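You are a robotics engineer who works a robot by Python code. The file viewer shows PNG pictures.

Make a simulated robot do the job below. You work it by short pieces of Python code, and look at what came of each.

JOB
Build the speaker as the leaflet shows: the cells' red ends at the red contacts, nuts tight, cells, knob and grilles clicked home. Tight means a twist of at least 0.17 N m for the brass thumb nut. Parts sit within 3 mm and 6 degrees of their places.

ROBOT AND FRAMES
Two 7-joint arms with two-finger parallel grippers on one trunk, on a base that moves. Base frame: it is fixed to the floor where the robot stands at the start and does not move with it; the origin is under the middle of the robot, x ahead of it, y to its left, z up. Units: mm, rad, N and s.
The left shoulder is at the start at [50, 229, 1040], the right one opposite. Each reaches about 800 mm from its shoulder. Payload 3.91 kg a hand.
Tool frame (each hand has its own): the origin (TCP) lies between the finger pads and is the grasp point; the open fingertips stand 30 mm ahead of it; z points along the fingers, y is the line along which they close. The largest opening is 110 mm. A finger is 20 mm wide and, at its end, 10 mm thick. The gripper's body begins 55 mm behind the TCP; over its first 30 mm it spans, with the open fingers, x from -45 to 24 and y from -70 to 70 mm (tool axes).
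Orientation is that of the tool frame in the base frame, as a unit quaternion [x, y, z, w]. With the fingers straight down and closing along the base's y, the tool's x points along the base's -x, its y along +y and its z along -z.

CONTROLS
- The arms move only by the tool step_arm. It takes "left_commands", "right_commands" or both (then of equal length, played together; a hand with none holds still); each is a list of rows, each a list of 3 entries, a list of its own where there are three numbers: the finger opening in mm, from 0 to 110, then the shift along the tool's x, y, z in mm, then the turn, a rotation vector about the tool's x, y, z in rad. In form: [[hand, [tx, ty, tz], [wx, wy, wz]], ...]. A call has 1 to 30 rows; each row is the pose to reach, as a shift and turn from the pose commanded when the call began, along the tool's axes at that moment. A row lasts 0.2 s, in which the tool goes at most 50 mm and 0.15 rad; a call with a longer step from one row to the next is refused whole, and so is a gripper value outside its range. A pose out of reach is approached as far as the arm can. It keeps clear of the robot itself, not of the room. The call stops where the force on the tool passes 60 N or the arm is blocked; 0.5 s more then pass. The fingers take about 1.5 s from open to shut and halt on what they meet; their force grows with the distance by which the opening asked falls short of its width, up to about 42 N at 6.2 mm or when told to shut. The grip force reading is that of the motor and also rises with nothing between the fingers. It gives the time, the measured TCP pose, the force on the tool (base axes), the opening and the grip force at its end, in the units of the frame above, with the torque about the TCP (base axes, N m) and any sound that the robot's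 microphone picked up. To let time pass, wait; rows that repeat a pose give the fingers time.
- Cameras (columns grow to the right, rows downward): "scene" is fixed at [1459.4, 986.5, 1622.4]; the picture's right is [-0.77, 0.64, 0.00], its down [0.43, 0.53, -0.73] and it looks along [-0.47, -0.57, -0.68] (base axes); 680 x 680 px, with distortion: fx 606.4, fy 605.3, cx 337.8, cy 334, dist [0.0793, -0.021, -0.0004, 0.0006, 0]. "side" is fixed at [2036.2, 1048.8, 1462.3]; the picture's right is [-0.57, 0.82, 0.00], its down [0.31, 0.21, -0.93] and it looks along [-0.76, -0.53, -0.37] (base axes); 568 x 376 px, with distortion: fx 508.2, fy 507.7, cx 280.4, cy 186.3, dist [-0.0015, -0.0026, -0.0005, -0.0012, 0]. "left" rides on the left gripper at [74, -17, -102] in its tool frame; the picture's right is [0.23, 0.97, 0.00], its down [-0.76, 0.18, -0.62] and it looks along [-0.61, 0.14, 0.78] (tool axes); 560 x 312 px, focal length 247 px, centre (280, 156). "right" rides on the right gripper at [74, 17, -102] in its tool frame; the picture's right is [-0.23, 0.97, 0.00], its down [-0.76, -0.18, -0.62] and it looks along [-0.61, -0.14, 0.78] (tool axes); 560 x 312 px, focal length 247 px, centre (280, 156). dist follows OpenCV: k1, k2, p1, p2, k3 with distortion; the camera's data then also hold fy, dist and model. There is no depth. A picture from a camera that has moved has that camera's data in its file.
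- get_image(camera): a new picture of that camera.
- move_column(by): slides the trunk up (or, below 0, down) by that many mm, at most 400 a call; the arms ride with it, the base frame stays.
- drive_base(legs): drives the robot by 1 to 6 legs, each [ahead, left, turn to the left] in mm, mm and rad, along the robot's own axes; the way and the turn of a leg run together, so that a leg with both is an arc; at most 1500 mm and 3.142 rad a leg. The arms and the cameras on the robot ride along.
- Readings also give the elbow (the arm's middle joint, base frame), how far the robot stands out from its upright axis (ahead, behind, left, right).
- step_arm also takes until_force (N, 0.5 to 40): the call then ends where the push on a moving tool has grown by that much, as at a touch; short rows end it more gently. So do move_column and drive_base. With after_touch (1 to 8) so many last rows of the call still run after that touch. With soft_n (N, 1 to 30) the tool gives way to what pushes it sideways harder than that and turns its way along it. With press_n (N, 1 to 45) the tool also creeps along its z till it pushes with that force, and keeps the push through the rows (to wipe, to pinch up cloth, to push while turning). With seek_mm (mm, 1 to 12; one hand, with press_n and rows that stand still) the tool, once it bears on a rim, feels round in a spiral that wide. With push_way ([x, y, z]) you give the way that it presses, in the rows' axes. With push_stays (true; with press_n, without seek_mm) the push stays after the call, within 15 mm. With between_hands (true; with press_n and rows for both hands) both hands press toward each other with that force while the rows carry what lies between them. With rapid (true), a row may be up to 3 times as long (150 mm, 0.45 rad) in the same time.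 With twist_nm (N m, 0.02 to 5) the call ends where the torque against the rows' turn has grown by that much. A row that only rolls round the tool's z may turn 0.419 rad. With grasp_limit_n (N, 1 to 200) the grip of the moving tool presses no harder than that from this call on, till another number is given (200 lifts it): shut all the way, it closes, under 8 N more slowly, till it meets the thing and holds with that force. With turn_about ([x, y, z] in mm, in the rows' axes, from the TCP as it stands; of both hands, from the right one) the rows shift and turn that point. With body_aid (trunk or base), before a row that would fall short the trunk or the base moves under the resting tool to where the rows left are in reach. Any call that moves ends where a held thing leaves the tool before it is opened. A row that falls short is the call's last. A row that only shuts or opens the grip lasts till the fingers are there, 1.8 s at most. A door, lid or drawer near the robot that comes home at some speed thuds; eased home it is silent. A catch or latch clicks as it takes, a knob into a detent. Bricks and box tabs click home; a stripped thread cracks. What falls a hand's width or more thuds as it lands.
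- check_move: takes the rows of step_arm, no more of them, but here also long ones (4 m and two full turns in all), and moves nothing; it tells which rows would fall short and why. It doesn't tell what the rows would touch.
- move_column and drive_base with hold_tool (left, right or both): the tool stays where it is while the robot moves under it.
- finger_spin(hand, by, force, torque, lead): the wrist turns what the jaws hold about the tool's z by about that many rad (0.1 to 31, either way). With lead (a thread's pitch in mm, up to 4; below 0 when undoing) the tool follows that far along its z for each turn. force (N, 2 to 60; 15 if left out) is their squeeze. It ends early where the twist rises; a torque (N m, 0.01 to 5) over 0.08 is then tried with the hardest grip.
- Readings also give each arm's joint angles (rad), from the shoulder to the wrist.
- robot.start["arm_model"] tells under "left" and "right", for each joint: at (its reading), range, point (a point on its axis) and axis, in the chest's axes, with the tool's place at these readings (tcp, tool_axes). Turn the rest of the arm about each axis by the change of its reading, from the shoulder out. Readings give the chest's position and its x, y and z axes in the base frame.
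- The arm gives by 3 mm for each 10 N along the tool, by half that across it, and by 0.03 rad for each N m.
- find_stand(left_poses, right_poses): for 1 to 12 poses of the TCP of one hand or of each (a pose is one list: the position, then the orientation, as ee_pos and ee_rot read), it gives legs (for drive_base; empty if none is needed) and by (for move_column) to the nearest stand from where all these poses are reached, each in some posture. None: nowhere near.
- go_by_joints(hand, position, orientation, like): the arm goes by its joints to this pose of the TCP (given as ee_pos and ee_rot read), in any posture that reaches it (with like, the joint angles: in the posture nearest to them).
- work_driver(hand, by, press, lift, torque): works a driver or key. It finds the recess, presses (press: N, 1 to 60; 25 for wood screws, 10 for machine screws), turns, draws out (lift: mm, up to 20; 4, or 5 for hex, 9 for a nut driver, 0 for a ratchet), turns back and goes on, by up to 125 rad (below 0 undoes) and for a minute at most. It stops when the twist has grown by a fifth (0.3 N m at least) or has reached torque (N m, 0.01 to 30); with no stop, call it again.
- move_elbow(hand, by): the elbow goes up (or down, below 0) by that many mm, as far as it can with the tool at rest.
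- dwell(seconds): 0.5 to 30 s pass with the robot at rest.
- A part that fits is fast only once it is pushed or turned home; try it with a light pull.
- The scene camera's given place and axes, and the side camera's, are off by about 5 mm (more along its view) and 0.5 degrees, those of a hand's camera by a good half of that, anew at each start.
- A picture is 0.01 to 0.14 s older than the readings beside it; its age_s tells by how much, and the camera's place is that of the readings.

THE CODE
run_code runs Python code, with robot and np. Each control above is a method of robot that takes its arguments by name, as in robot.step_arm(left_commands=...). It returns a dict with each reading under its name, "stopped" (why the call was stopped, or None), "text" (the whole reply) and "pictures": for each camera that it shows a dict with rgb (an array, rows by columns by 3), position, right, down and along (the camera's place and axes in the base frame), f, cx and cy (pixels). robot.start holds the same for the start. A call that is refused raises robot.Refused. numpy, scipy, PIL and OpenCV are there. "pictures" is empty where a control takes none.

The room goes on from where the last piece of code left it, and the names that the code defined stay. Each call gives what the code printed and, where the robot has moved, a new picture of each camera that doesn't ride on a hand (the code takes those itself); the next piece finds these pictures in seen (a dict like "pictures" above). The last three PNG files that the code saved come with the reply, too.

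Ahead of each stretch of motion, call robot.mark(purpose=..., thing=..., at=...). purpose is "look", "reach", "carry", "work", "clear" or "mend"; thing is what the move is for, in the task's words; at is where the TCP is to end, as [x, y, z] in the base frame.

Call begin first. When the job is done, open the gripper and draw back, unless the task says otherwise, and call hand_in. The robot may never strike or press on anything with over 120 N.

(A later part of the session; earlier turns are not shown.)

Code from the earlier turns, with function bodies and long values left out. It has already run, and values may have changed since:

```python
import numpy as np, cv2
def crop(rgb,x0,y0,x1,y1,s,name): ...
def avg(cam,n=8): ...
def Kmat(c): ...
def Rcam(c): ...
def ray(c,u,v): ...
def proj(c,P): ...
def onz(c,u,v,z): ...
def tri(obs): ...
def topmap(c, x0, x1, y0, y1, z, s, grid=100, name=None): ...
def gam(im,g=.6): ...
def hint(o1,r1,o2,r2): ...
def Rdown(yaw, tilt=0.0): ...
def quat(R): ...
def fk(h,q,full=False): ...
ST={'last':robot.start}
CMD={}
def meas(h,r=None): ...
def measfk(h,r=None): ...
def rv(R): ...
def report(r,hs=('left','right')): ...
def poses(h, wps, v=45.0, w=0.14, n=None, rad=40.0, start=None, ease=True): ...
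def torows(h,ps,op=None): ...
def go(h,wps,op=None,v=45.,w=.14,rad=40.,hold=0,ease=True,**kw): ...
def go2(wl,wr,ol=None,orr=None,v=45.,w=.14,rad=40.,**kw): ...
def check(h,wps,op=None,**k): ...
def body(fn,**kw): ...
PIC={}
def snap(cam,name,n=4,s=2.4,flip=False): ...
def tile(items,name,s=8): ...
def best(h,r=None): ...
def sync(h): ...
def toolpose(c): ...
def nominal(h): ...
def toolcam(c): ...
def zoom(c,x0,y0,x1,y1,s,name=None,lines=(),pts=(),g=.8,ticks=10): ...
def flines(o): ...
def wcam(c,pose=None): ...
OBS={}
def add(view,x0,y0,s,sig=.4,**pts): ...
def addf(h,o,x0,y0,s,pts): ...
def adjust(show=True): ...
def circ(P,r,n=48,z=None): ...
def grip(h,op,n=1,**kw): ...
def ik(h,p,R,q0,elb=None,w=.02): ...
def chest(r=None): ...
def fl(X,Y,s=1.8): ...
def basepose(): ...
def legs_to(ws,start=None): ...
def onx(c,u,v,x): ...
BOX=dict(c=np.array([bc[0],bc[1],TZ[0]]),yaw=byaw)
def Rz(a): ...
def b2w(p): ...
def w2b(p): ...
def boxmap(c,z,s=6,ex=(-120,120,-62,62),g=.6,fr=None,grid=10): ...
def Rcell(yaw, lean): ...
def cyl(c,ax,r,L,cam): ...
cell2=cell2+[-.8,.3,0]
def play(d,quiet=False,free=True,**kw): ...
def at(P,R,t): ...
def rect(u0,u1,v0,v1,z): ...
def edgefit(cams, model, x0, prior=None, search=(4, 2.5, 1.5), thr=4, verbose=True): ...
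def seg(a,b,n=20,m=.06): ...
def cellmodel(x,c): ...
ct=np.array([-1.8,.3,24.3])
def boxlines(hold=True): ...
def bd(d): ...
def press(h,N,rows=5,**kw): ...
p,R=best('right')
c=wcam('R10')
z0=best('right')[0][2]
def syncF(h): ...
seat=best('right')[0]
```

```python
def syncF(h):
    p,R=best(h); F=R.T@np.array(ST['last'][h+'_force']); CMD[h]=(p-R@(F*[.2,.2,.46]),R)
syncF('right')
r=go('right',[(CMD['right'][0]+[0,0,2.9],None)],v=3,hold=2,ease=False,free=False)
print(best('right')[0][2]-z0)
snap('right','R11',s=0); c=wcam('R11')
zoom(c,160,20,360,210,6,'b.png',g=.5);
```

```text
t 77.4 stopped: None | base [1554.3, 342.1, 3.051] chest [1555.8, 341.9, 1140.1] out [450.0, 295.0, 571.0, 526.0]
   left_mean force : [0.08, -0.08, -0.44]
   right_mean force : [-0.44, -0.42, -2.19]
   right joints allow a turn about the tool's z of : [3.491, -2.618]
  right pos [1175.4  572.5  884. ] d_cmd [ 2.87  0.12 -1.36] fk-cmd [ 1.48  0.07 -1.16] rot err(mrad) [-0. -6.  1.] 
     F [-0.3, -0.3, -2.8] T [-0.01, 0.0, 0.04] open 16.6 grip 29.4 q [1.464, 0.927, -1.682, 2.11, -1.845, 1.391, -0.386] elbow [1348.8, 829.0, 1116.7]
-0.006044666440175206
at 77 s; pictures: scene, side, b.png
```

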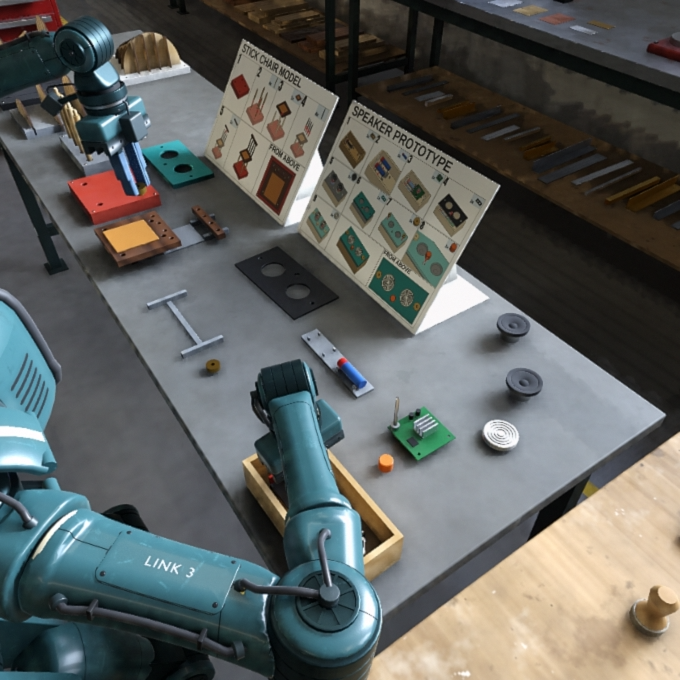

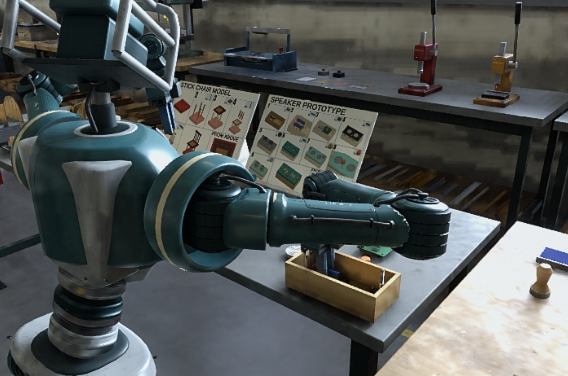

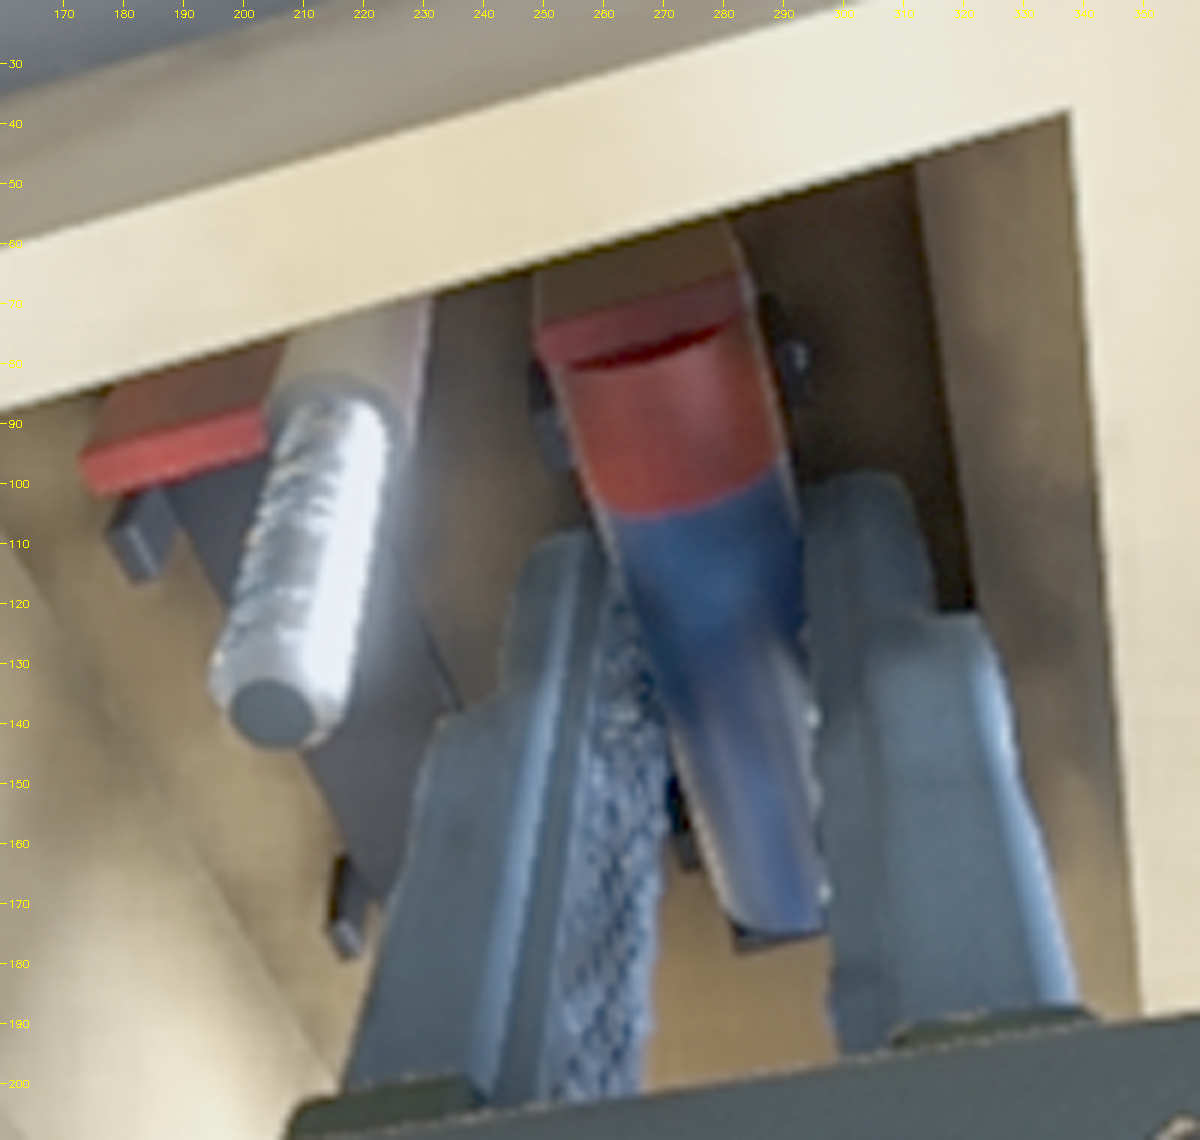

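```python
sync('right'); p,R=CMD['right']; CMD['right']=(p+[0,0,1.],R)
robot.mark(purpose='clear',thing='first cell',at=list(p-R[:,2]*95))
grip('right',22.5)
Rc=Rcell(np.radians(84.6),np.radians(1))
robot.mark(purpose='reach',thing='second cell',at=list(cell2-Rc[:,2]*25))
go('right',[(p-R[:,2]*100,None),(cell2-Rc[:,2]*125,Rc),(cell2-Rc[:,2]*52,Rc)],rad=35,op=[22.5]*3+[29]*30,hold=1)
snap('right','R12',s=0); c=wcam('R12'); cu=-Rc[:,0]
zoom(c,215,5,345,205,6.5,'a.png',cyl(cell2,cu,9,65,c));
zoom(c,0,0,560,312,2.4,'b.png',ticks=0);
```

```text
t 78.0 stopped: None | base [1554.3, 342.1, 3.051] chest [1555.9, 341.9, 1140.2] out [451.0, 295.0, 571.0, 526.0]
   left_mean force : [-0.14, 0.16, -0.46]
   right_mean force : [-0.42, 0.06, -1.11]
   right joints allow a turn about the tool's z of : [3.491, -2.618]
  right pos [1174.6  572.9  886.4] d_cmd [-0.11  0.42  1.3 ] fk-cmd [-0.51 -0.06  0.15] rot err(mrad) [-1.  0. -1.] 
     F [-0.5, -0.5, -0.7] T [0.02, 0.01, 0.0] open 22.7 grip 0.1 q [1.466, 0.927, -1.681, 2.11, -1.841, 1.393, -0.386] elbow [1346.5, 828.8, 1115.7]
t 80.6 stopped: None | base [1554.3, 342.1, 3.051] chest [1555.7, 341.9, 1135.2] out [636.0, 295.0, 570.0, 323.0]
   right joints allow a turn about the tool's z of : [3.665, -2.269]
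  right pos [982.3 447.7 906.6] d_cmd [-1.85 -1.42 -0.01] fk-cmd [-1.73 -1.58  1.  ] rot err(mrad) [-1. -6.  2.] 
     F [-0.1, -0.1, -1.7] T [0.03, 0.01, -0.01] open 28.6 grip 0.0 q [1.522, 0.161, -1.616, 0.977, -1.59, 1.491, -0.749] elbow [1221.1, 628.8, 1119.0]
at 81 s; pictures: scene, side, a.png, b.png
```

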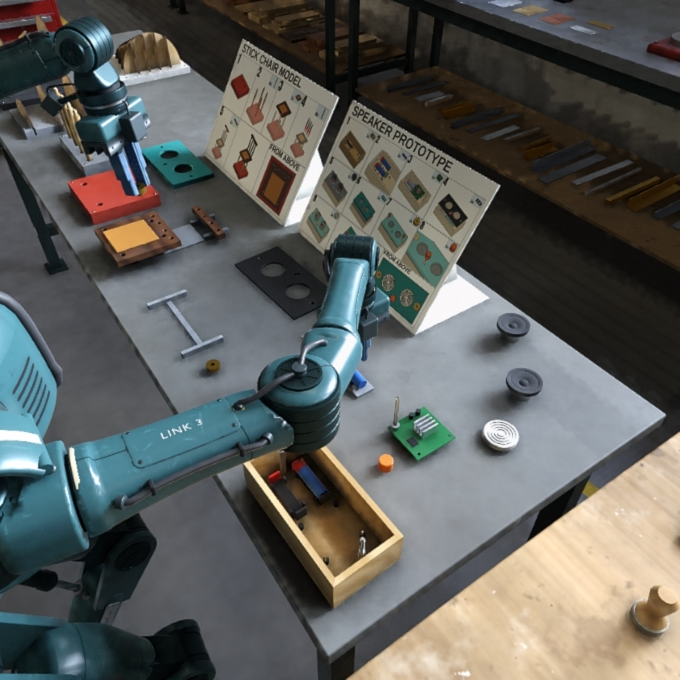

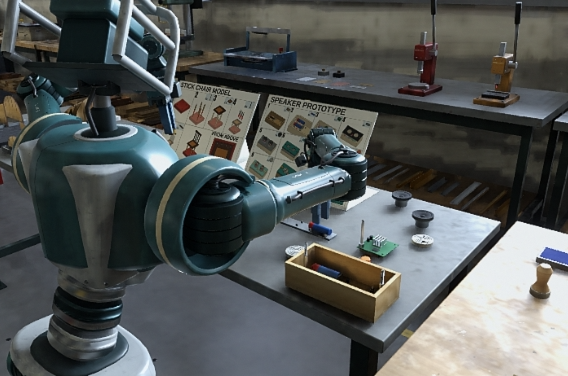

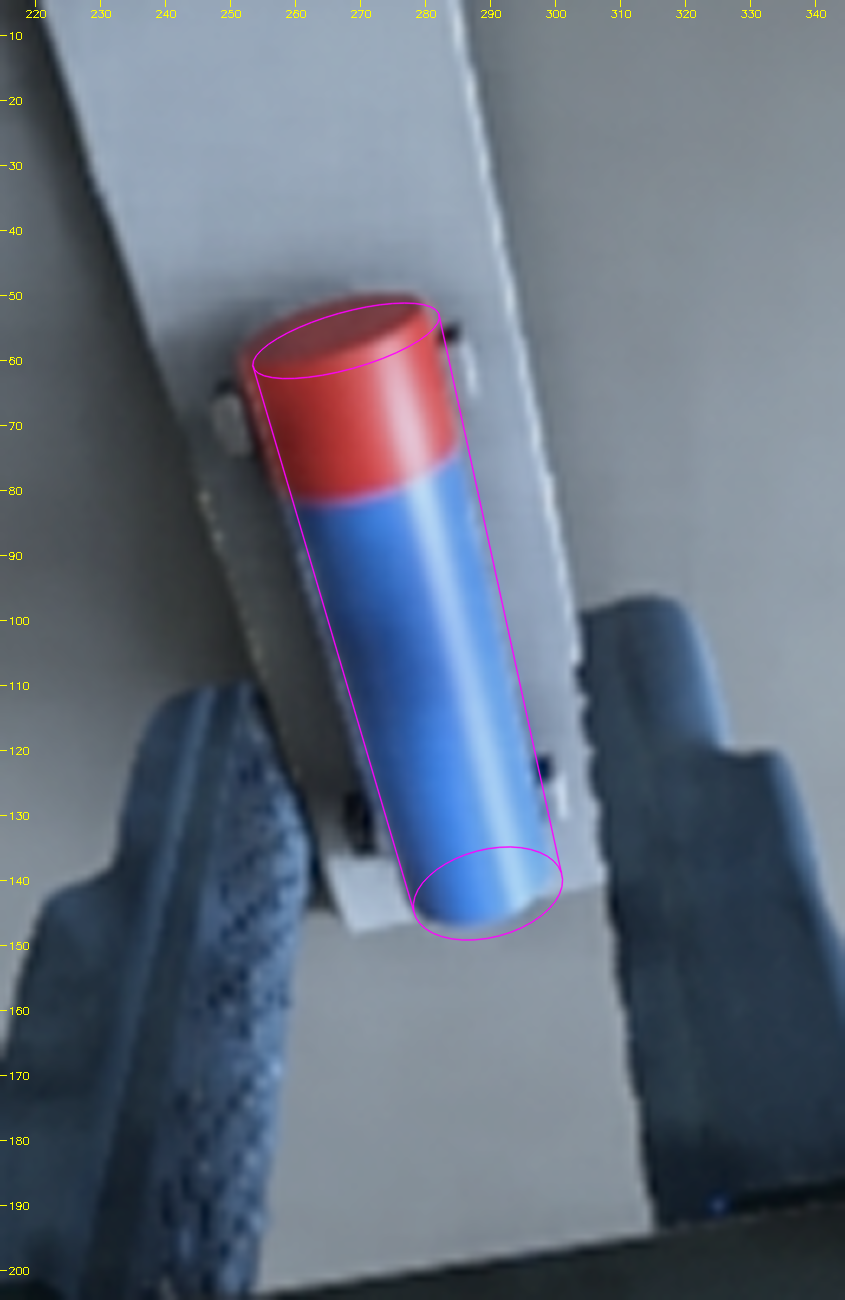

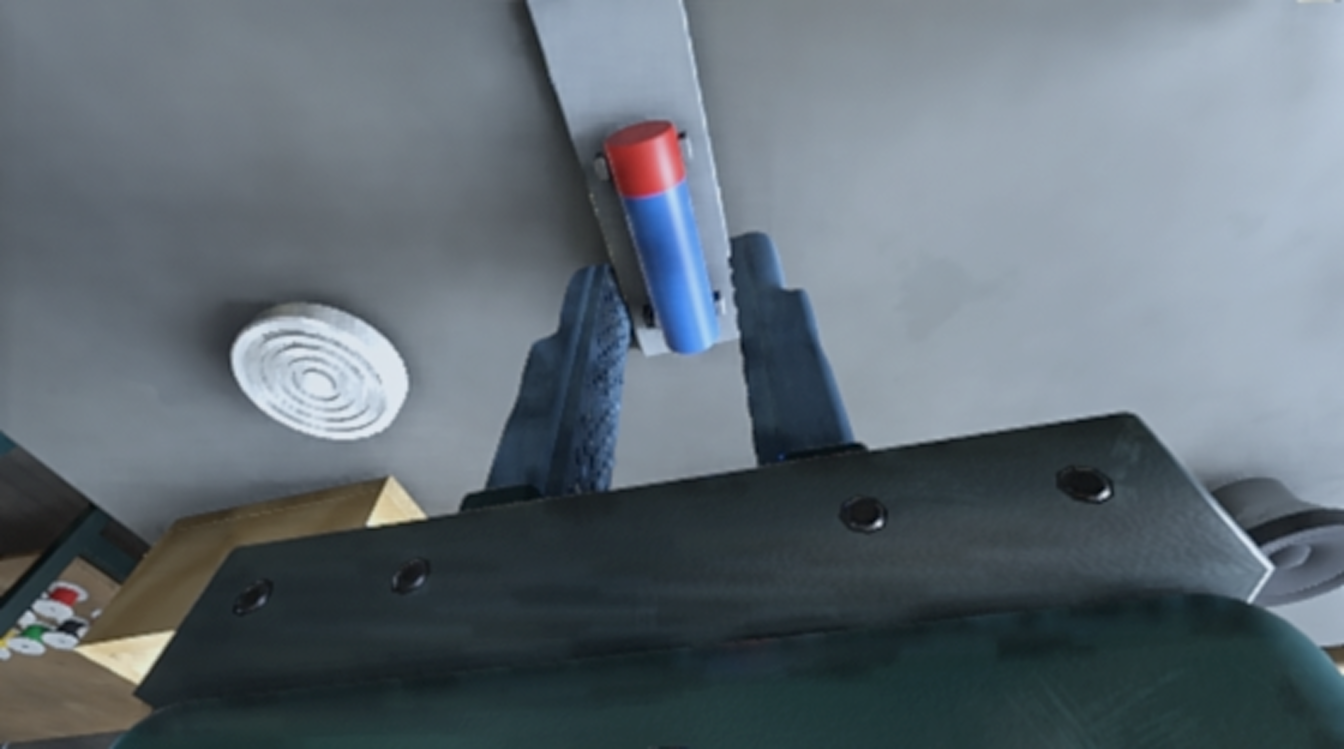

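```python
def cellmodel2(x,c):
    ctr=x[:3]; ax=np.array([1,x[3]/100,x[4]/100]); ax/=np.linalg.norm(ax); L=cyl(ctr,ax,9,65,c)
    return [L[1],L[0][(L[0][:,2]<ctr[2]-3)],seg(*L[2]),seg(*L[3])]
p,R=best('right'); q=R.T@(cell2+[1,-1.3,0]-p); print(q)
x=edgefit([toolcam(PIC['R12'])],cellmodel2,[*q,0,0],prior=[5,5,.2,2,.3])
cell2=p+R@x[:3]; print(cell2)
snap('scene','S2',s=0)
def boxmodel(x,c):
    T=lambda P:np.array(P,float)@Rz(x[2]/100).T+[x[0],x[1],840.8]
    a,b,z=110.3,55.3,58
    return [T(seg([-70,-b,z],[a,-b,z],30)),T(seg([a,-b,z],[a,b,z])),T(seg([a,b,z],[-70,b,z],30)),T(seg([-70,9-b,z],[a-9,9-b,z],30)),T(seg([a-9,9-b,z],[a-9,b-9,z])),T(seg([a-9,b-9,z],[-70,b-9,z],30))]
x0=np.array([*BOX['c'][:2],BOX['yaw']*100]); print(x0)
xa=edgefit([wcam('SC')],boxmodel,x0); xb=edgefit([wcam('S2')],boxmodel,x0); SCBIAS=x0-xa
xb=xb+SCBIAS; BOX['c'][:2]=xb[:2]; BOX['yaw']=xb[2]/100; print(BOX)
go('right',[(cell2-Rc[:,2]*24.8,Rc)],v=14,hold=1)
p,R=best('right'); q=R.T@(cell2-p); print('cell in tool',q)
grip('right',0,grasp_limit_n=35)
snap('right','R13',s=0); c=toolcam(PIC['R13'])
x=edgefit([c],cellmodel,[q[0],0,q[2],0,0],prior=[5,2,.5,1,.5]); zoom(c,215,30,345,205,5,'a.png',cellmodel(x,c));
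```

```text
[-0.48 -2.48 52.46]
Traceback (most recent call last):
  File "code40", line 6, in <module>
    x=edgefit([toolcam(PIC['R12'])],cellmodel2,[*q,0,0],prior=[5,5,.2,2,.3])
  File "code32", line 28, in edgefit
    s=least_squares(f,x,loss='cauchy',f_scale=.5); x=s.x
  File "code32", line 25, in f
    r=[(((np.vstack([proj(c,l) for l in model(y,c)])-E)*N).sum(1))[ok] for c,(E,N,ok) in zip(cams,data)]
          ~~~~~~~~~~~~~~~~~~~~~~~~~~~~~~~~~~~~~~~~~~^~
ValueError: operands could not be broadcast together with shapes (96,2) (97,2)
at 81 s; pictures: none, as the robot has not moved
```

```python
def cellparts(x,c):
    ctr=x[:3]; ax=np.array([1,x[3]/100,x[4]/100]); ax/=np.linalg.norm(ax); L=cyl(ctr,ax,9,65,c)
    arc=lambda a0,a1:ctr-ax*32.5+9*np.array([[0,np.sin(a),-np.cos(a)] for a in np.radians(np.linspace(a0,a1,12))])
    return L,ax,arc
def cellmodel(x,c):
    L,ax,arc=cellparts(x,c); return [L[1],arc(-70,5),seg(L[2][1],L[2][1]-ax*16,10),seg(L[3][1],L[3][1]-ax*16,10)]
def cellmodel2(x,c):
    L,ax,arc=cellparts(x,c); return [L[1],arc(-70,70),seg(*L[2]),seg(*L[3])]
x=edgefit([toolcam(PIC['R12'])],cellmodel2,[*q,0,0],prior=[5,5,.2,2,.3])
cell2=p+R@x[:3]; print(cell2)
snap('scene','S2',s=0)
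def boxmodel(x,c):
    T=lambda P:np.array(P,float)@Rz(x[2]/100).T+[x[0],x[1],840.8]
    a,b,z=110.3,55.3,58
    return [T(seg([-70,-b,z],[a,-b,z],30)),T(seg([a,-b,z],[a,b,z])),T(seg([a,b,z],[-70,b,z],30)),T(seg([-70,9-b,z],[a-9,9-b,z],30)),T(seg([a-9,9-b,z],[a-9,b-9,z])),T(seg([a-9,b-9,z],[-70,b-9,z],30))]
x0=np.array([*BOX['c'][:2],BOX['yaw']*100]); print(x0)
xa=edgefit([wcam('SC')],boxmodel,x0,search=(2.5,1.5)); xb=edgefit([wcam('S2')],boxmodel,x0,search=(2.5,1.5)); SCBIAS=x0-xa
xb=xb+SCBIAS; BOX['c'][:2]=xb[:2]; BOX['yaw']=xb[2]/100; print(BOX)
assert np.linalg.norm(cell2-[984,448,854.6])<3
go('right',[(cell2-Rc[:,2]*24.8,Rc)],v=14,hold=1)
p,R=best('right'); q=R.T@(cell2-p); print('cell in tool',q)
grip('right',0,grasp_limit_n=35)
snap('right','R13',s=0); c=toolcam(PIC['R13'])
x=edgefit([c],cellmodel,[q[0],0,q[2],0,0],prior=[5,2,.5,1,.5]); zoom(c,215,30,345,205,5,'a.png',cellmodel(x,c));
```

```text
edgefit [-0.37 -2.33 52.5  -0.71 -0.01] n [87] med 0.29
[984.09 447.81 854.58]
[1191.51  622.71  151.15]
edgefit [1191.79  623.33  150.96] n [160] med 0.25
edgefit [1193.86  624.28  151.18] n [160] med 0.25
{'c': array([1193.57,  623.67,  840.8 ]), 'yaw': np.float64(1.5136983355116518)}
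t 81.7 stopped: None | base [1554.3, 342.1, 3.051] chest [1555.9, 341.9, 1135.2] out [634.0, 295.0, 570.0, 324.0]
   right joints allow a turn about the tool's z of : [3.665, -2.269]
  right pos [984.2 448.6 880. ] d_cmd [-0.33  0.83  0.62] fk-cmd [0.33 0.31 0.54] rot err(mrad) [-2. -2. -0.] 
     F [-0.2, 0.1, 1.1] T [-0.06, 0.02, 0.03] open 28.6 grip 0.0 q [1.478, 0.162, -1.634, 0.977, -1.613, 1.445, -0.747] elbow [1223.0, 632.5, 1103.8]
cell in tool [ 0.54  0.01 25.38]
t 82.5 stopped: None | base [1554.3, 342.1, 3.051] chest [1555.9, 341.8, 1135.2] out [633.0, 295.0, 570.0, 325.0]
   left_mean force : [0.07, 0.06, -0.32]
   right_mean force : [0.18, -0.26, -0.07]
   right joints allow a turn about the tool's z of : [3.665, -2.269]
  right pos [984.4 448.1 879.9] d_cmd [-0.13 -0.02  0.16] fk-cmd [ 0.5  -0.88  0.53] rot err(mrad) [2. 5. 3.] 
     F [0.2, -0.1, -0.1] T [-0.01, -0.03, -0.03] open 16.8 grip 31.7 q [1.48, 0.162, -1.637, 0.984, -1.618, 1.443, -0.74] elbow [1221.9, 633.7, 1101.9]
edgefit [-0.34 -0.18 26.54 -0.5   0.06] n [72] med 0.23
at 83 s; pictures: scene, side, a.png
```

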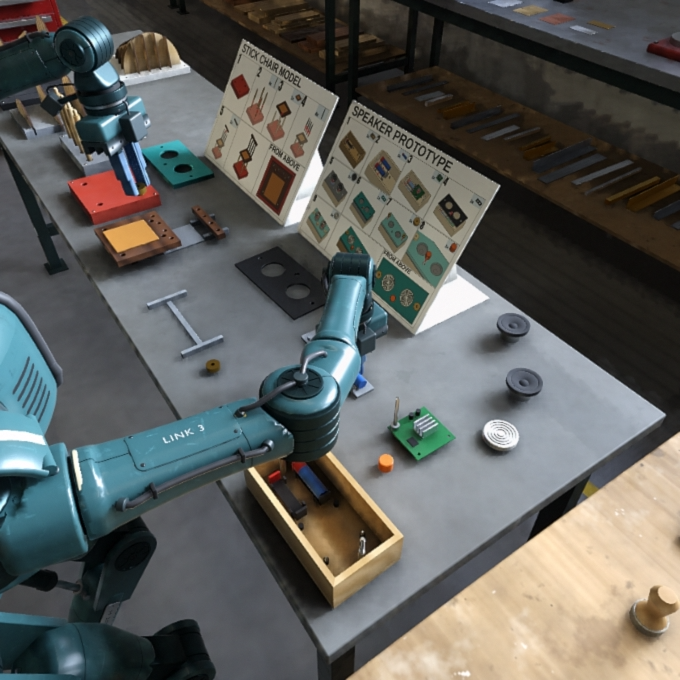

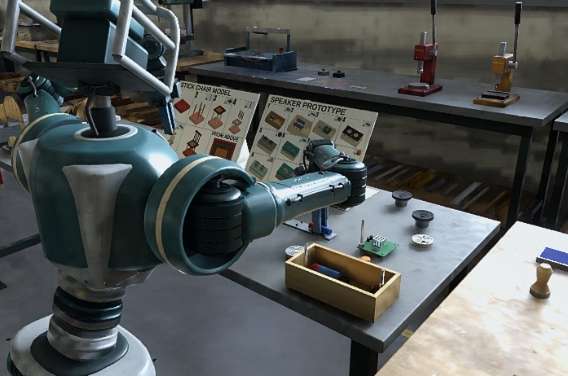

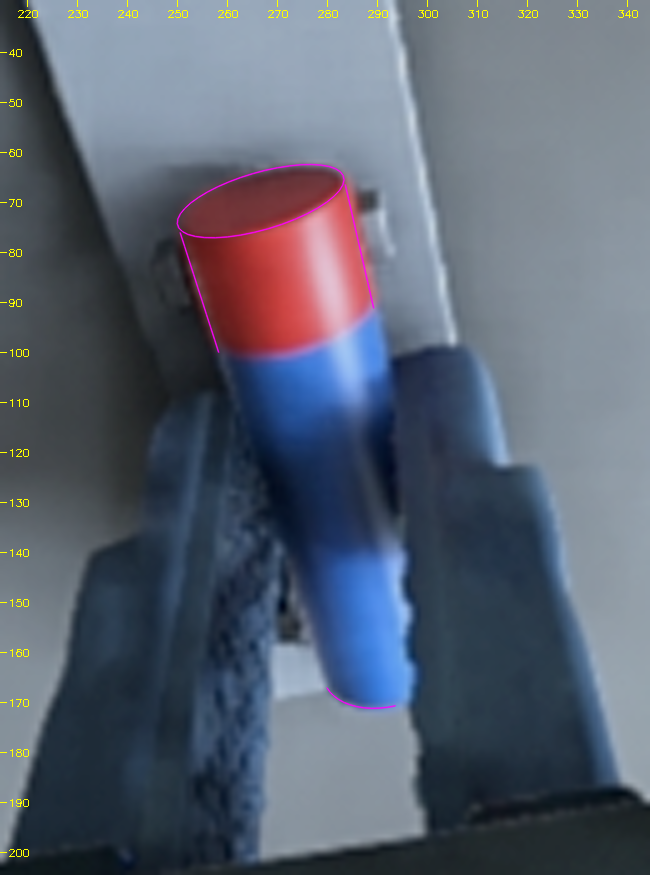

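```python
ct=np.array([0,0,26.]); Rp=Rcell(BOX['yaw'],np.radians(-7))
robot.mark(purpose='carry',thing='second cell to the front holder',at=list(at(b2w([-50.5,-19.5,19]),Rp,ct)[0]))
p=CMD['right'][0]
ps=poses('right',[(p+[0,0,105],None),at(b2w([-50.5,-19,125]),Rp,ct),at(b2w([-50.5,-19,70]),Rp,ct)],rad=30)
ps=ps[:-1]+[at(b2w([-50.5,-19.3,z]),Rp,ct) for z in(68,56,46,40,39)]
play({'right':(ps,None)})
snap('right','R14',s=0)
c=wcam('R14'); p,R=best('right'); print(w2b(p+R@ct))
zoom(c,180,0,430,210,5,'a.png',boxlines()+cyl(p+R@ct,R[:,0],9,65,c),g=.5);
zoom(c,200,20,360,140,9,'b.png',g=.5);
```

```text
t 85.9 stopped: None | base [1554.3, 342.1, 3.051] chest [1555.9, 341.9, 1135.2] out [445.0, 295.0, 570.0, 522.0]
   right joints allow a turn about the tool's z of : [3.316, -2.443]
  right pos [1205.2  570.5  906.4] d_cmd [-1.6  -1.83  0.79] fk-cmd [-1.73 -1.22  0.8 ] rot err(mrad) [ 1.  3. -5.] 
     F [-0.4, 0.2, -0.5] T [0.0, 0.01, 0.02] open 16.7 grip 32.2 q [1.491, 0.915, -1.614, 2.07, -1.559, 1.552, -0.443] elbow [1345.9, 825.7, 1117.4]
[-52.1  -17.62  39.78]
at 86 s; pictures: scene, side, a.png, b.png
```

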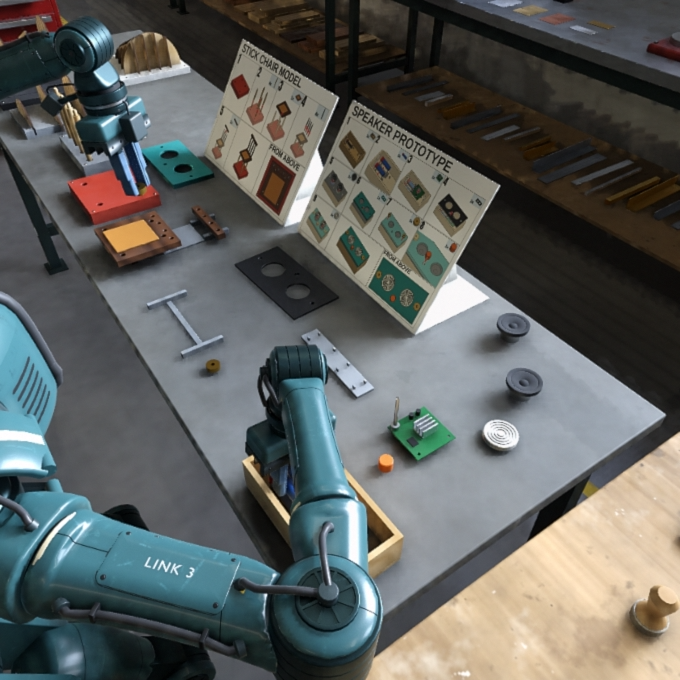

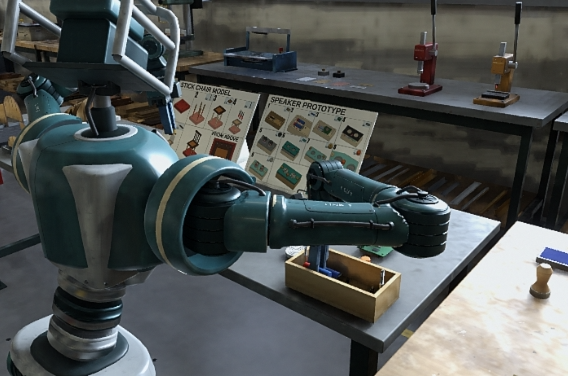

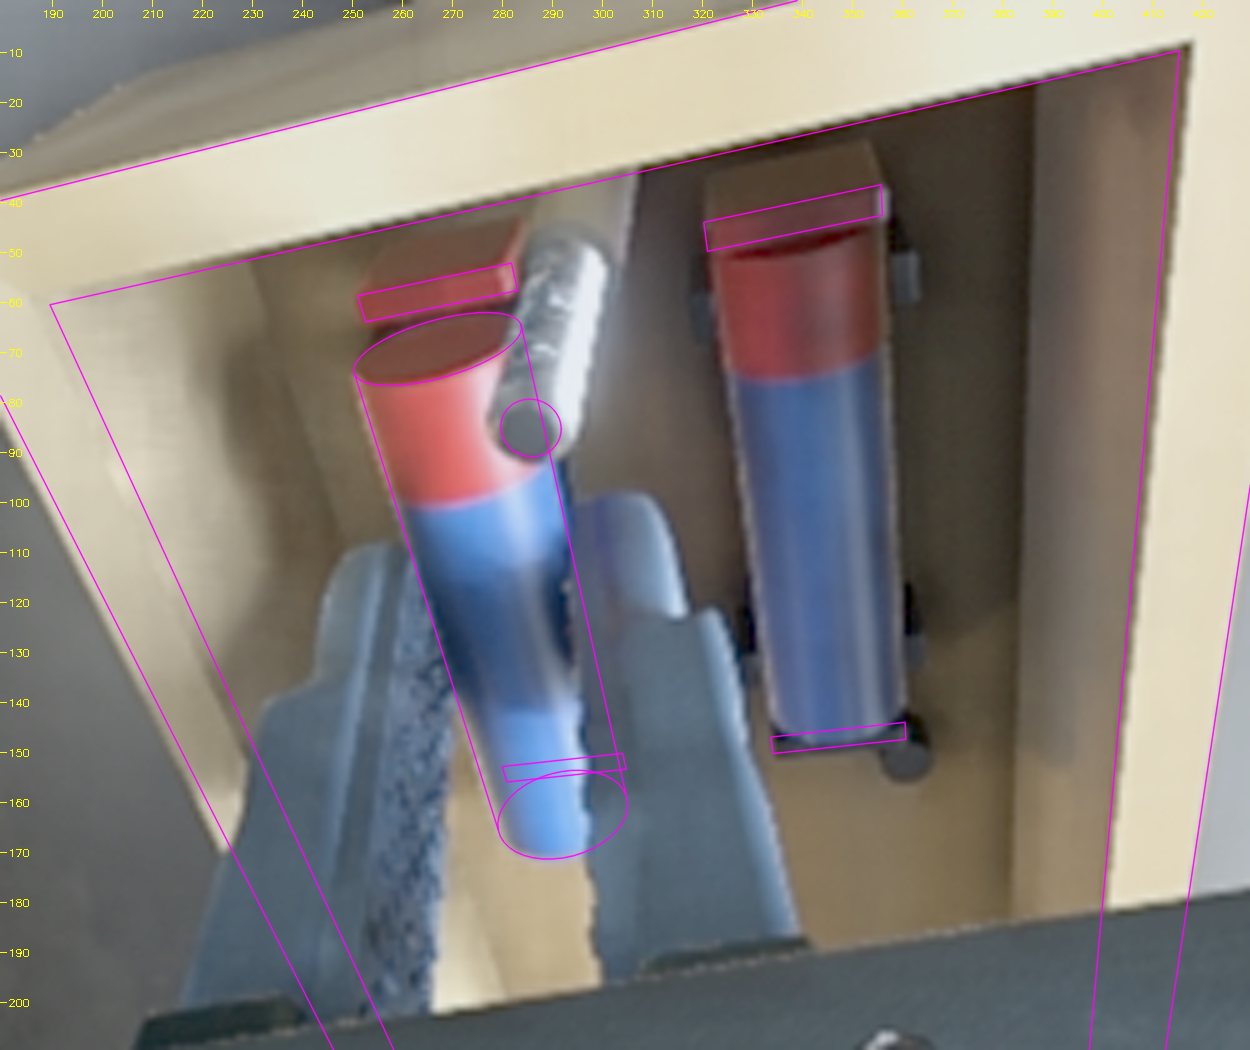

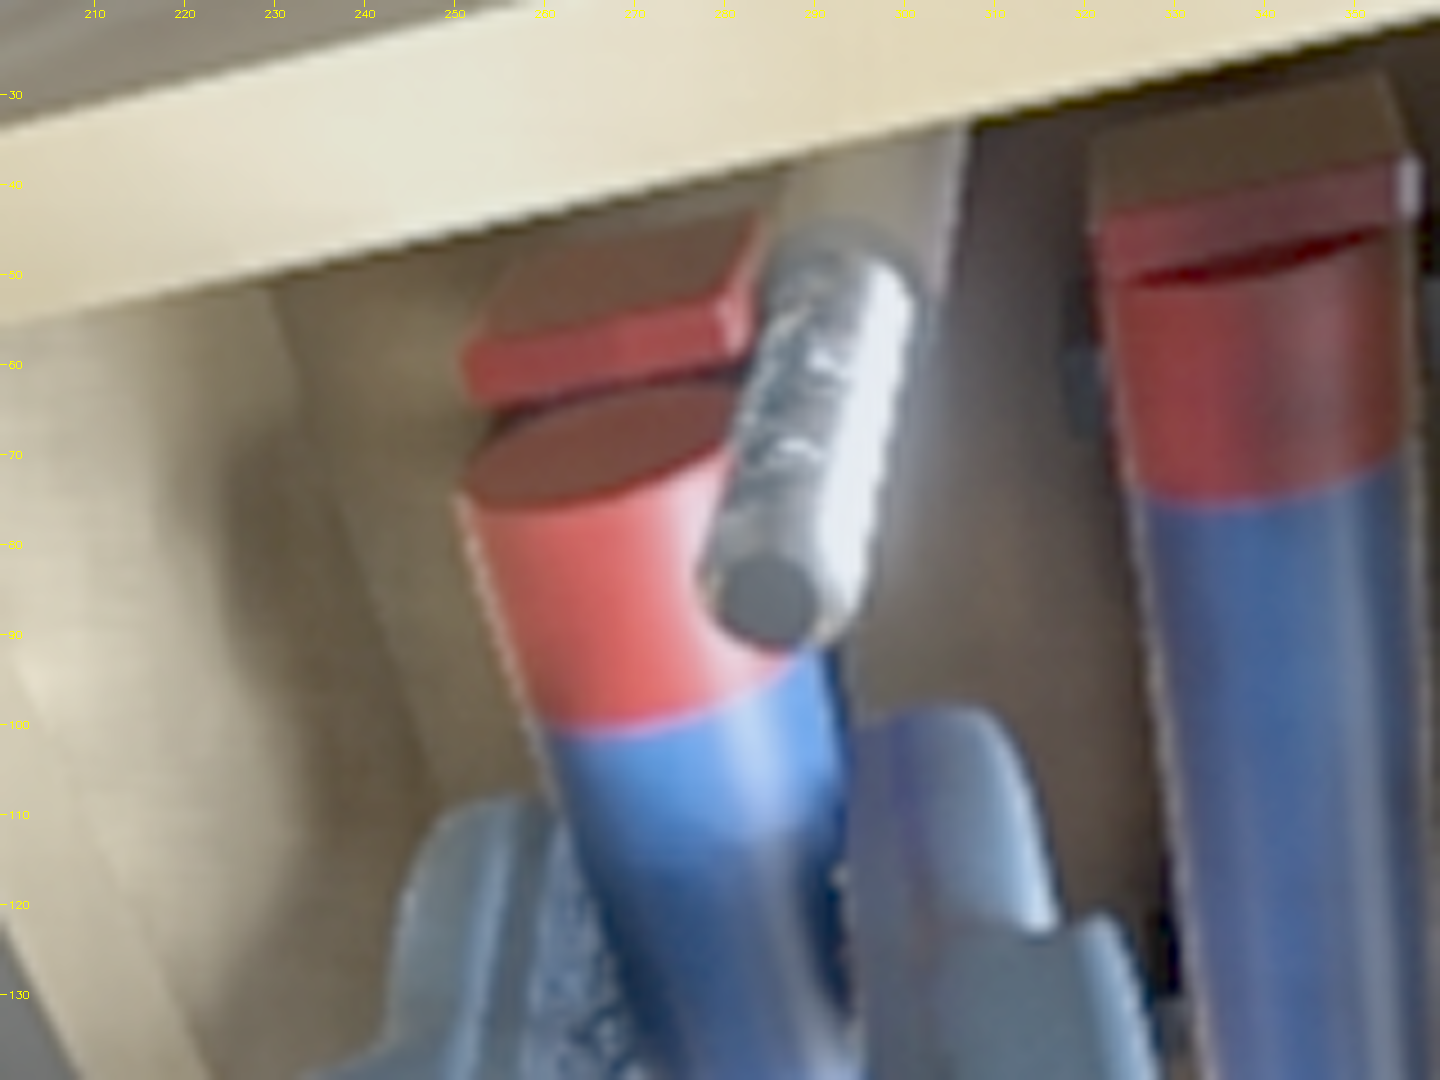

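```python
robot.mark(purpose='work',thing='press second cell into its holder',at=list(at(b2w([-50.5,-19.5,19]),Rp,ct)[0]))
p0=CMD['right'][0]
r=go('right',[(p0+bd([1.1,-1.3,-3]),None),(p0+bd([1.1,-1.3,-22]),None)],v=3,rad=1,ease=False,until_force=5)
p,R=best('right'); q=w2b(p+R@ct); print(q)
if q[2]<25.5:
    r=press('right',20,5); p,R=best('right'); print(w2b(p+R@ct))
snap('right','R15',s=0); c=wcam('R15')
zoom(c,200,20,400,210,6,'b.png',g=.5);
```

```text
t 87.9 stopped: stopped in row 7 (right hand): the force on the tool changed by as much as was asked; the commanded pose now lies on the row's line, as far along as the tool got | base [1554.3, 342.1, 3.051] chest [1555.8, 341.9, 1135.1] out [445.0, 295.0, 570.0, 524.0]
   right joints allow a turn about the tool's z of : [3.316, -2.443]
   stopped in row 7 (right hand) : the force on the tool changed by as much as was asked; the commanded pose now lies on the row's line, as far along as the tool got
  right pos [1208.9  572.7  891.7] d_cmd [ 1.17 -0.26  7.89] fk-cmd [-0.06 -0.06  7.65] rot err(mrad) [ 1.  2. -4.] 
     F [1.4, -1.1, -1.3] T [-0.04, 0.01, 0.01] open 16.7 grip 31.9 q [1.461, 0.922, -1.63, 2.072, -1.593, 1.525, -0.447] elbow [1346.0, 827.8, 1110.3]
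[-49.95 -20.66  24.96]
t 89.2 stopped: None | base [1554.3, 342.1, 3.051] chest [1557.3, 341.1, 1135.5] out [444.0, 295.0, 571.0, 522.0]
   left_mean force : [-0.24, -0.15, -0.59]
   right_mean force : [3.51, -0.3, 11.74]
   right joints allow a turn about the tool's z of : [3.491, -2.443]
   heard : snap
  right pos [1207.1  572.9  884.2] d_cmd [-1.18  0.1  -7.38] fk-cmd [-0.99 -0.37 -5.24] rot err(mrad) [2. 1. 0.] 
     F [4.7, 0.3, 20.7] T [0.06, -0.21, -0.02] open 16.7 grip 31.9 q [1.447, 0.916, -1.634, 2.061, -1.607, 1.518, -0.452] elbow [1345.3, 825.8, 1108.4]
[-50.09 -19.56  18.65]
at 89 s; pictures: scene, side, b.png
```

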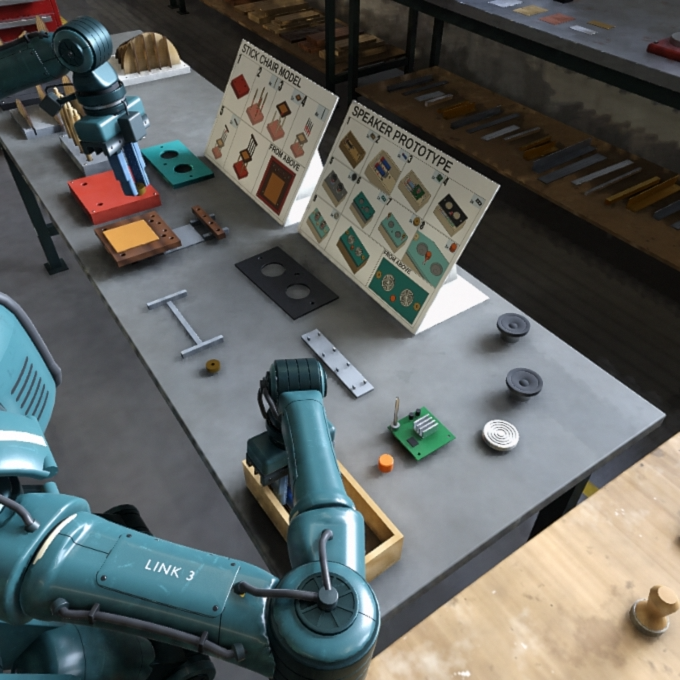

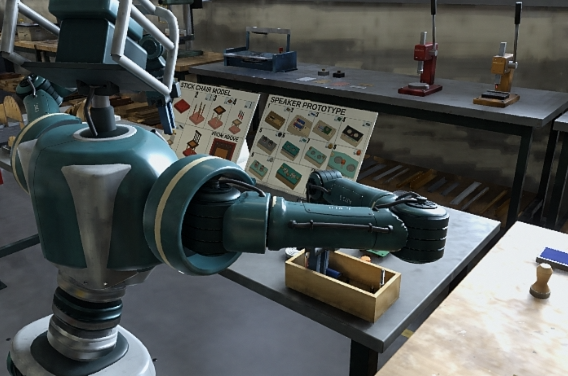

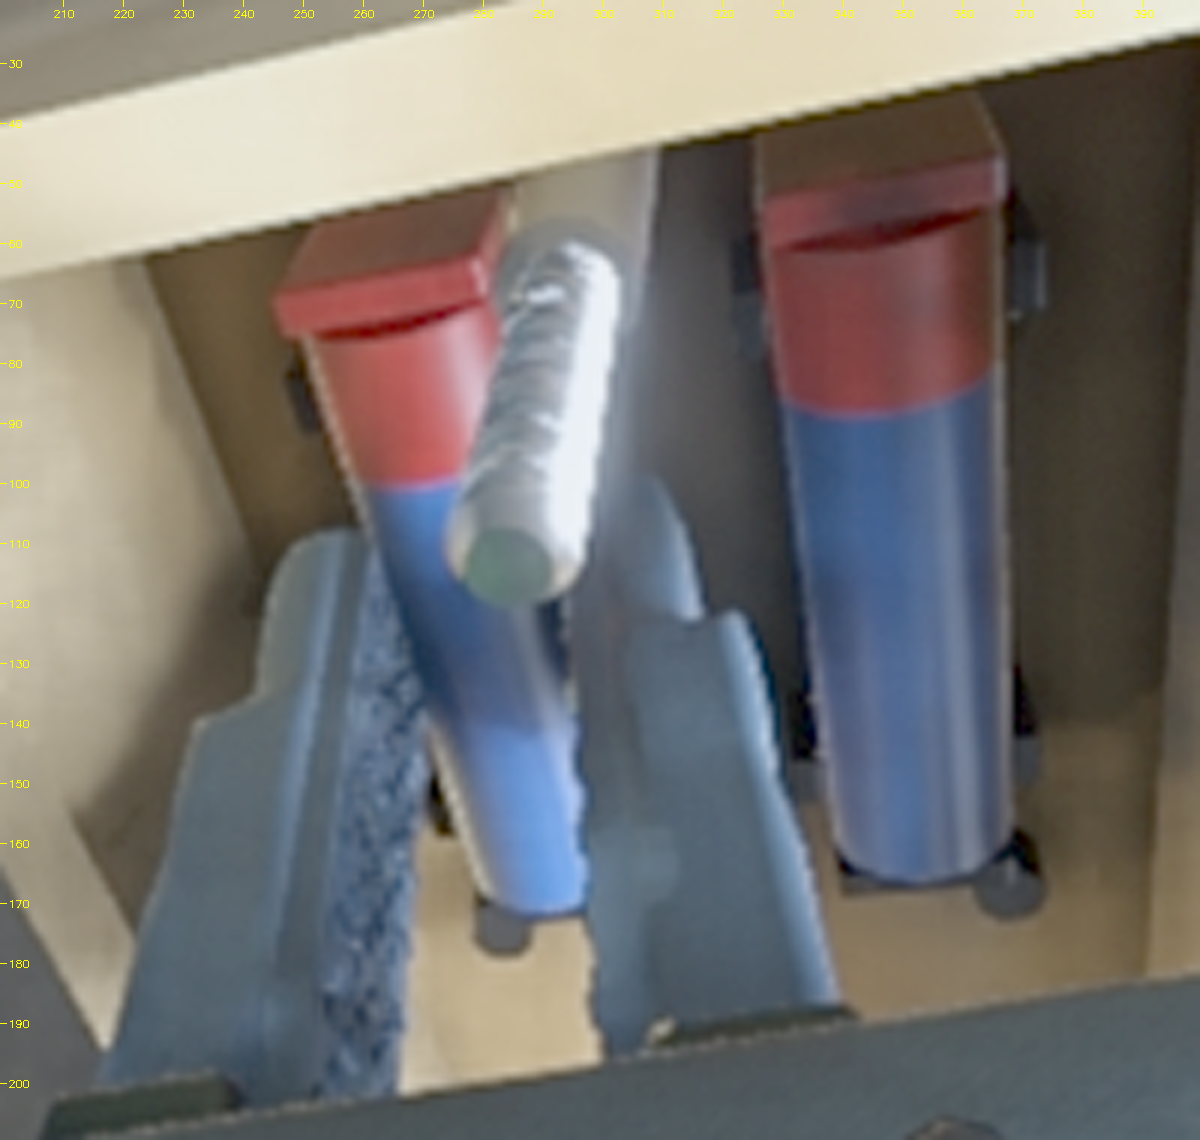

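```python
def pulltest(h,N=2.5,k=2.1):
    F=ST['last'][h+'_force'][2]; p,R=best(h); CMD[h]=(p-[0,0,F/k],R)
    r=go(h,[(p+[0,0,N/k],None)],v=3.5,hold=2,ease=False,free=False); print('rose by',best(h)[0]-p); return r
robot.mark(purpose='work',thing='light pull on the second cell',at=list(CMD['right'][0]+[0,0,1]))
pulltest('right')
add('R7',370,0,7,cpa=(1113,70),cpb=(1248,38),hs3=(977,320)); add('SC',365,385,9,cpa=(417,264),cpb=(479,232),hs3=(441,338))
def tp(k): return tri([(wcam(v),*o[:2]) for v,o in OBS[k].items()])[0]
BD=dict(c=np.array([978.9,612.2,849.8]),yaw=np.radians(84.7))
for k in['cpa','cpb','hs1','hs2','hs3','bh1','bh2','bc1','bc2','bc3','shaft']: print(k,(tp(k)-BD['c'])@Rz(BD['yaw']))
```

```text
t 90.5 stopped: None | base [1554.3, 342.1, 3.051] chest [1555.9, 343.2, 1133.7] out [445.0, 295.0, 570.0, 523.0]
   left_mean force : [-0.25, 0.18, -0.43]
   right_mean force : [0.15, -0.47, -3.3]
   right joints allow a turn about the tool's z of : [3.316, -2.443]
  right pos [1208.2  574.   886.3] d_cmd [ 1.    1.34 -0.16] fk-cmd [-0.26  1.78 -0.77] rot err(mrad) [-2. -1. -1.] 
     F [-0.6, 0.3, -3.0] T [-0.03, -0.01, -0.03] open 16.7 grip 31.8 q [1.449, 0.92, -1.63, 2.066, -1.604, 1.52, -0.45] elbow [1345.9, 828.4, 1106.4]
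rose by [0.37 1.56 0.73]
cpa [-30.76   3.57  10.9 ]
cpb [-30.47  17.76  10.6 ]
hs1 [11.15 -9.81 18.8 ]
hs2 [10.97 22.51 18.3 ]
hs3 [-10.64  -8.72  18.7 ]
bh1 [ 30.3  -30.03   0.1 ]
bh2 [30.13 30.31  1.1 ]
bc1 [ 38.03 -38.65  -0.1 ]
bc2 [38.02 38.38  0.2 ]
bc3 [-37.91 -38.47  -0.3 ]
shaft [-30.65 -30.06  73.1 ]
at 91 s; pictures: scene, side
```

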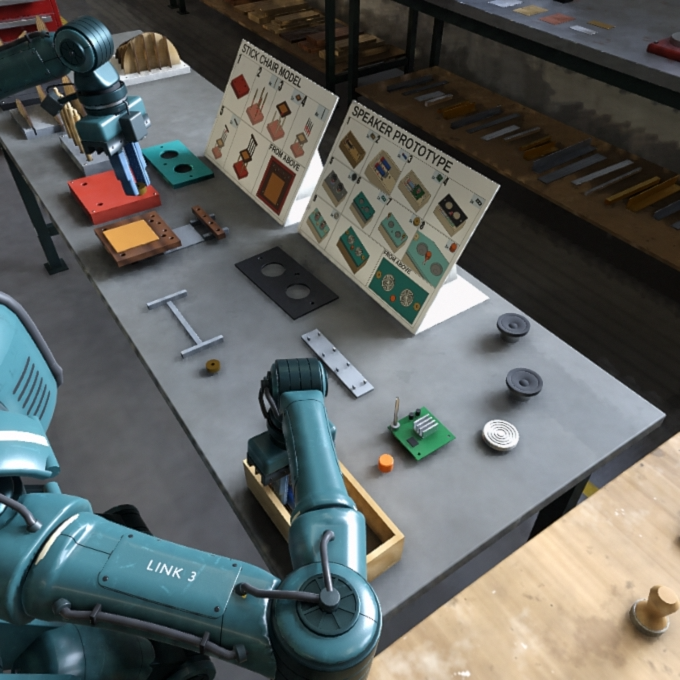

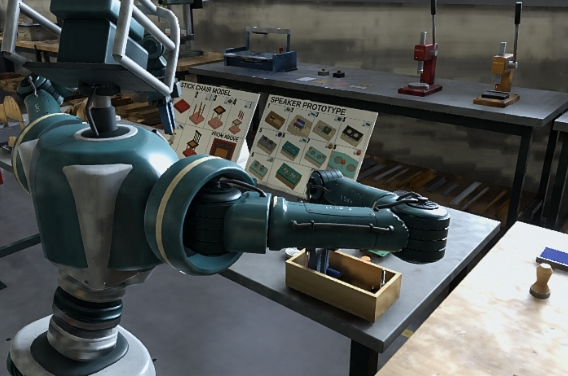

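```python
BOX2=dict(c=BOX['c'].copy(),yaw=BOX['yaw'])
sync('right'); p,R=CMD['right']; CMD['right']=(p+[0,0,1.4],R)
robot.mark(purpose='clear',thing='second cell',at=list(p-R[:,2]*95))
grip('right',22.5)
def d2w(p): return np.array(p,float)@Rz(BD['yaw']).T+BD['c']
Rb=Rdown(BD['yaw']-np.pi/2)
robot.mark(purpose='reach',thing='circuit board, by its heat sink',at=list(d2w([0,3,42])))
go('right',[(p-R[:,2]*100,None),(d2w([0,3,135]),Rb),(d2w([0,3,66]),Rb)],rad=35,op=[22.5]*3+[35]*30,hold=1)
snap('right','R16',s=0); snap('scene','S3',s=0); c=wcam('R16')
def boardlines(T=d2w): return [T(l) for l in [rect(-38,38,-38.4,38.4,0),rect(-12,12,-9.7,22.4,18.6),circ([30,30,0],2.5),circ([30,-30,0],2.5),circ([-30,-30,73],2)]]
zoom(c,150,0,400,200,6,'a.png',boardlines());
zoom(wcam('S3'),235,395,410,610,6,'b.png',boxlines());
```

```text
t 91.3 stopped: None | base [1554.3, 342.1, 3.051] chest [1556.1, 343.2, 1133.8] out [445.0, 295.0, 570.0, 523.0]
   left_mean force : [0.07, 0.28, -0.3]
   right_mean force : [0.23, -0.1, -0.92]
   right joints allow a turn about the tool's z of : [3.316, -2.443]
  right pos [1207.5  572.8  887.5] d_cmd [-0.07 -1.42  0.1 ] fk-cmd [-0.13 -0.15 -0.51] rot err(mrad) [2. 1. 4.] 
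     F [-1.0, 0.9, -0.2] T [0.01, 0.0, 0.01] open 22.5 grip 0.1 q [1.45, 0.92, -1.628, 2.068, -1.602, 1.522, -0.452] elbow [1347.3, 826.1, 1107.9]
t 95.2 stopped: None | base [1554.3, 342.1, 3.051] chest [1556.1, 343.1, 1134.0] out [648.0, 295.0, 570.0, 416.0]
   right joints allow a turn about the tool's z of : [5.585, -0.349]
  right pos [976.9 609.5 915.9] d_cmd [ 0.99 -2.98  0.1 ] fk-cmd [ 0.98 -1.45 -0.89] rot err(mrad) [0. 0. 2.] 
     F [-0.1, -0.7, 0.6] T [-0.02, -0.01, 0.07] open 34.6 grip 0.0 q [1.499, 0.476, -1.531, 1.021, -1.63, 1.545, -2.597] elbow [1253.1, 722.7, 1116.2]
at 95 s; pictures: scene, side, a.png, b.png
```

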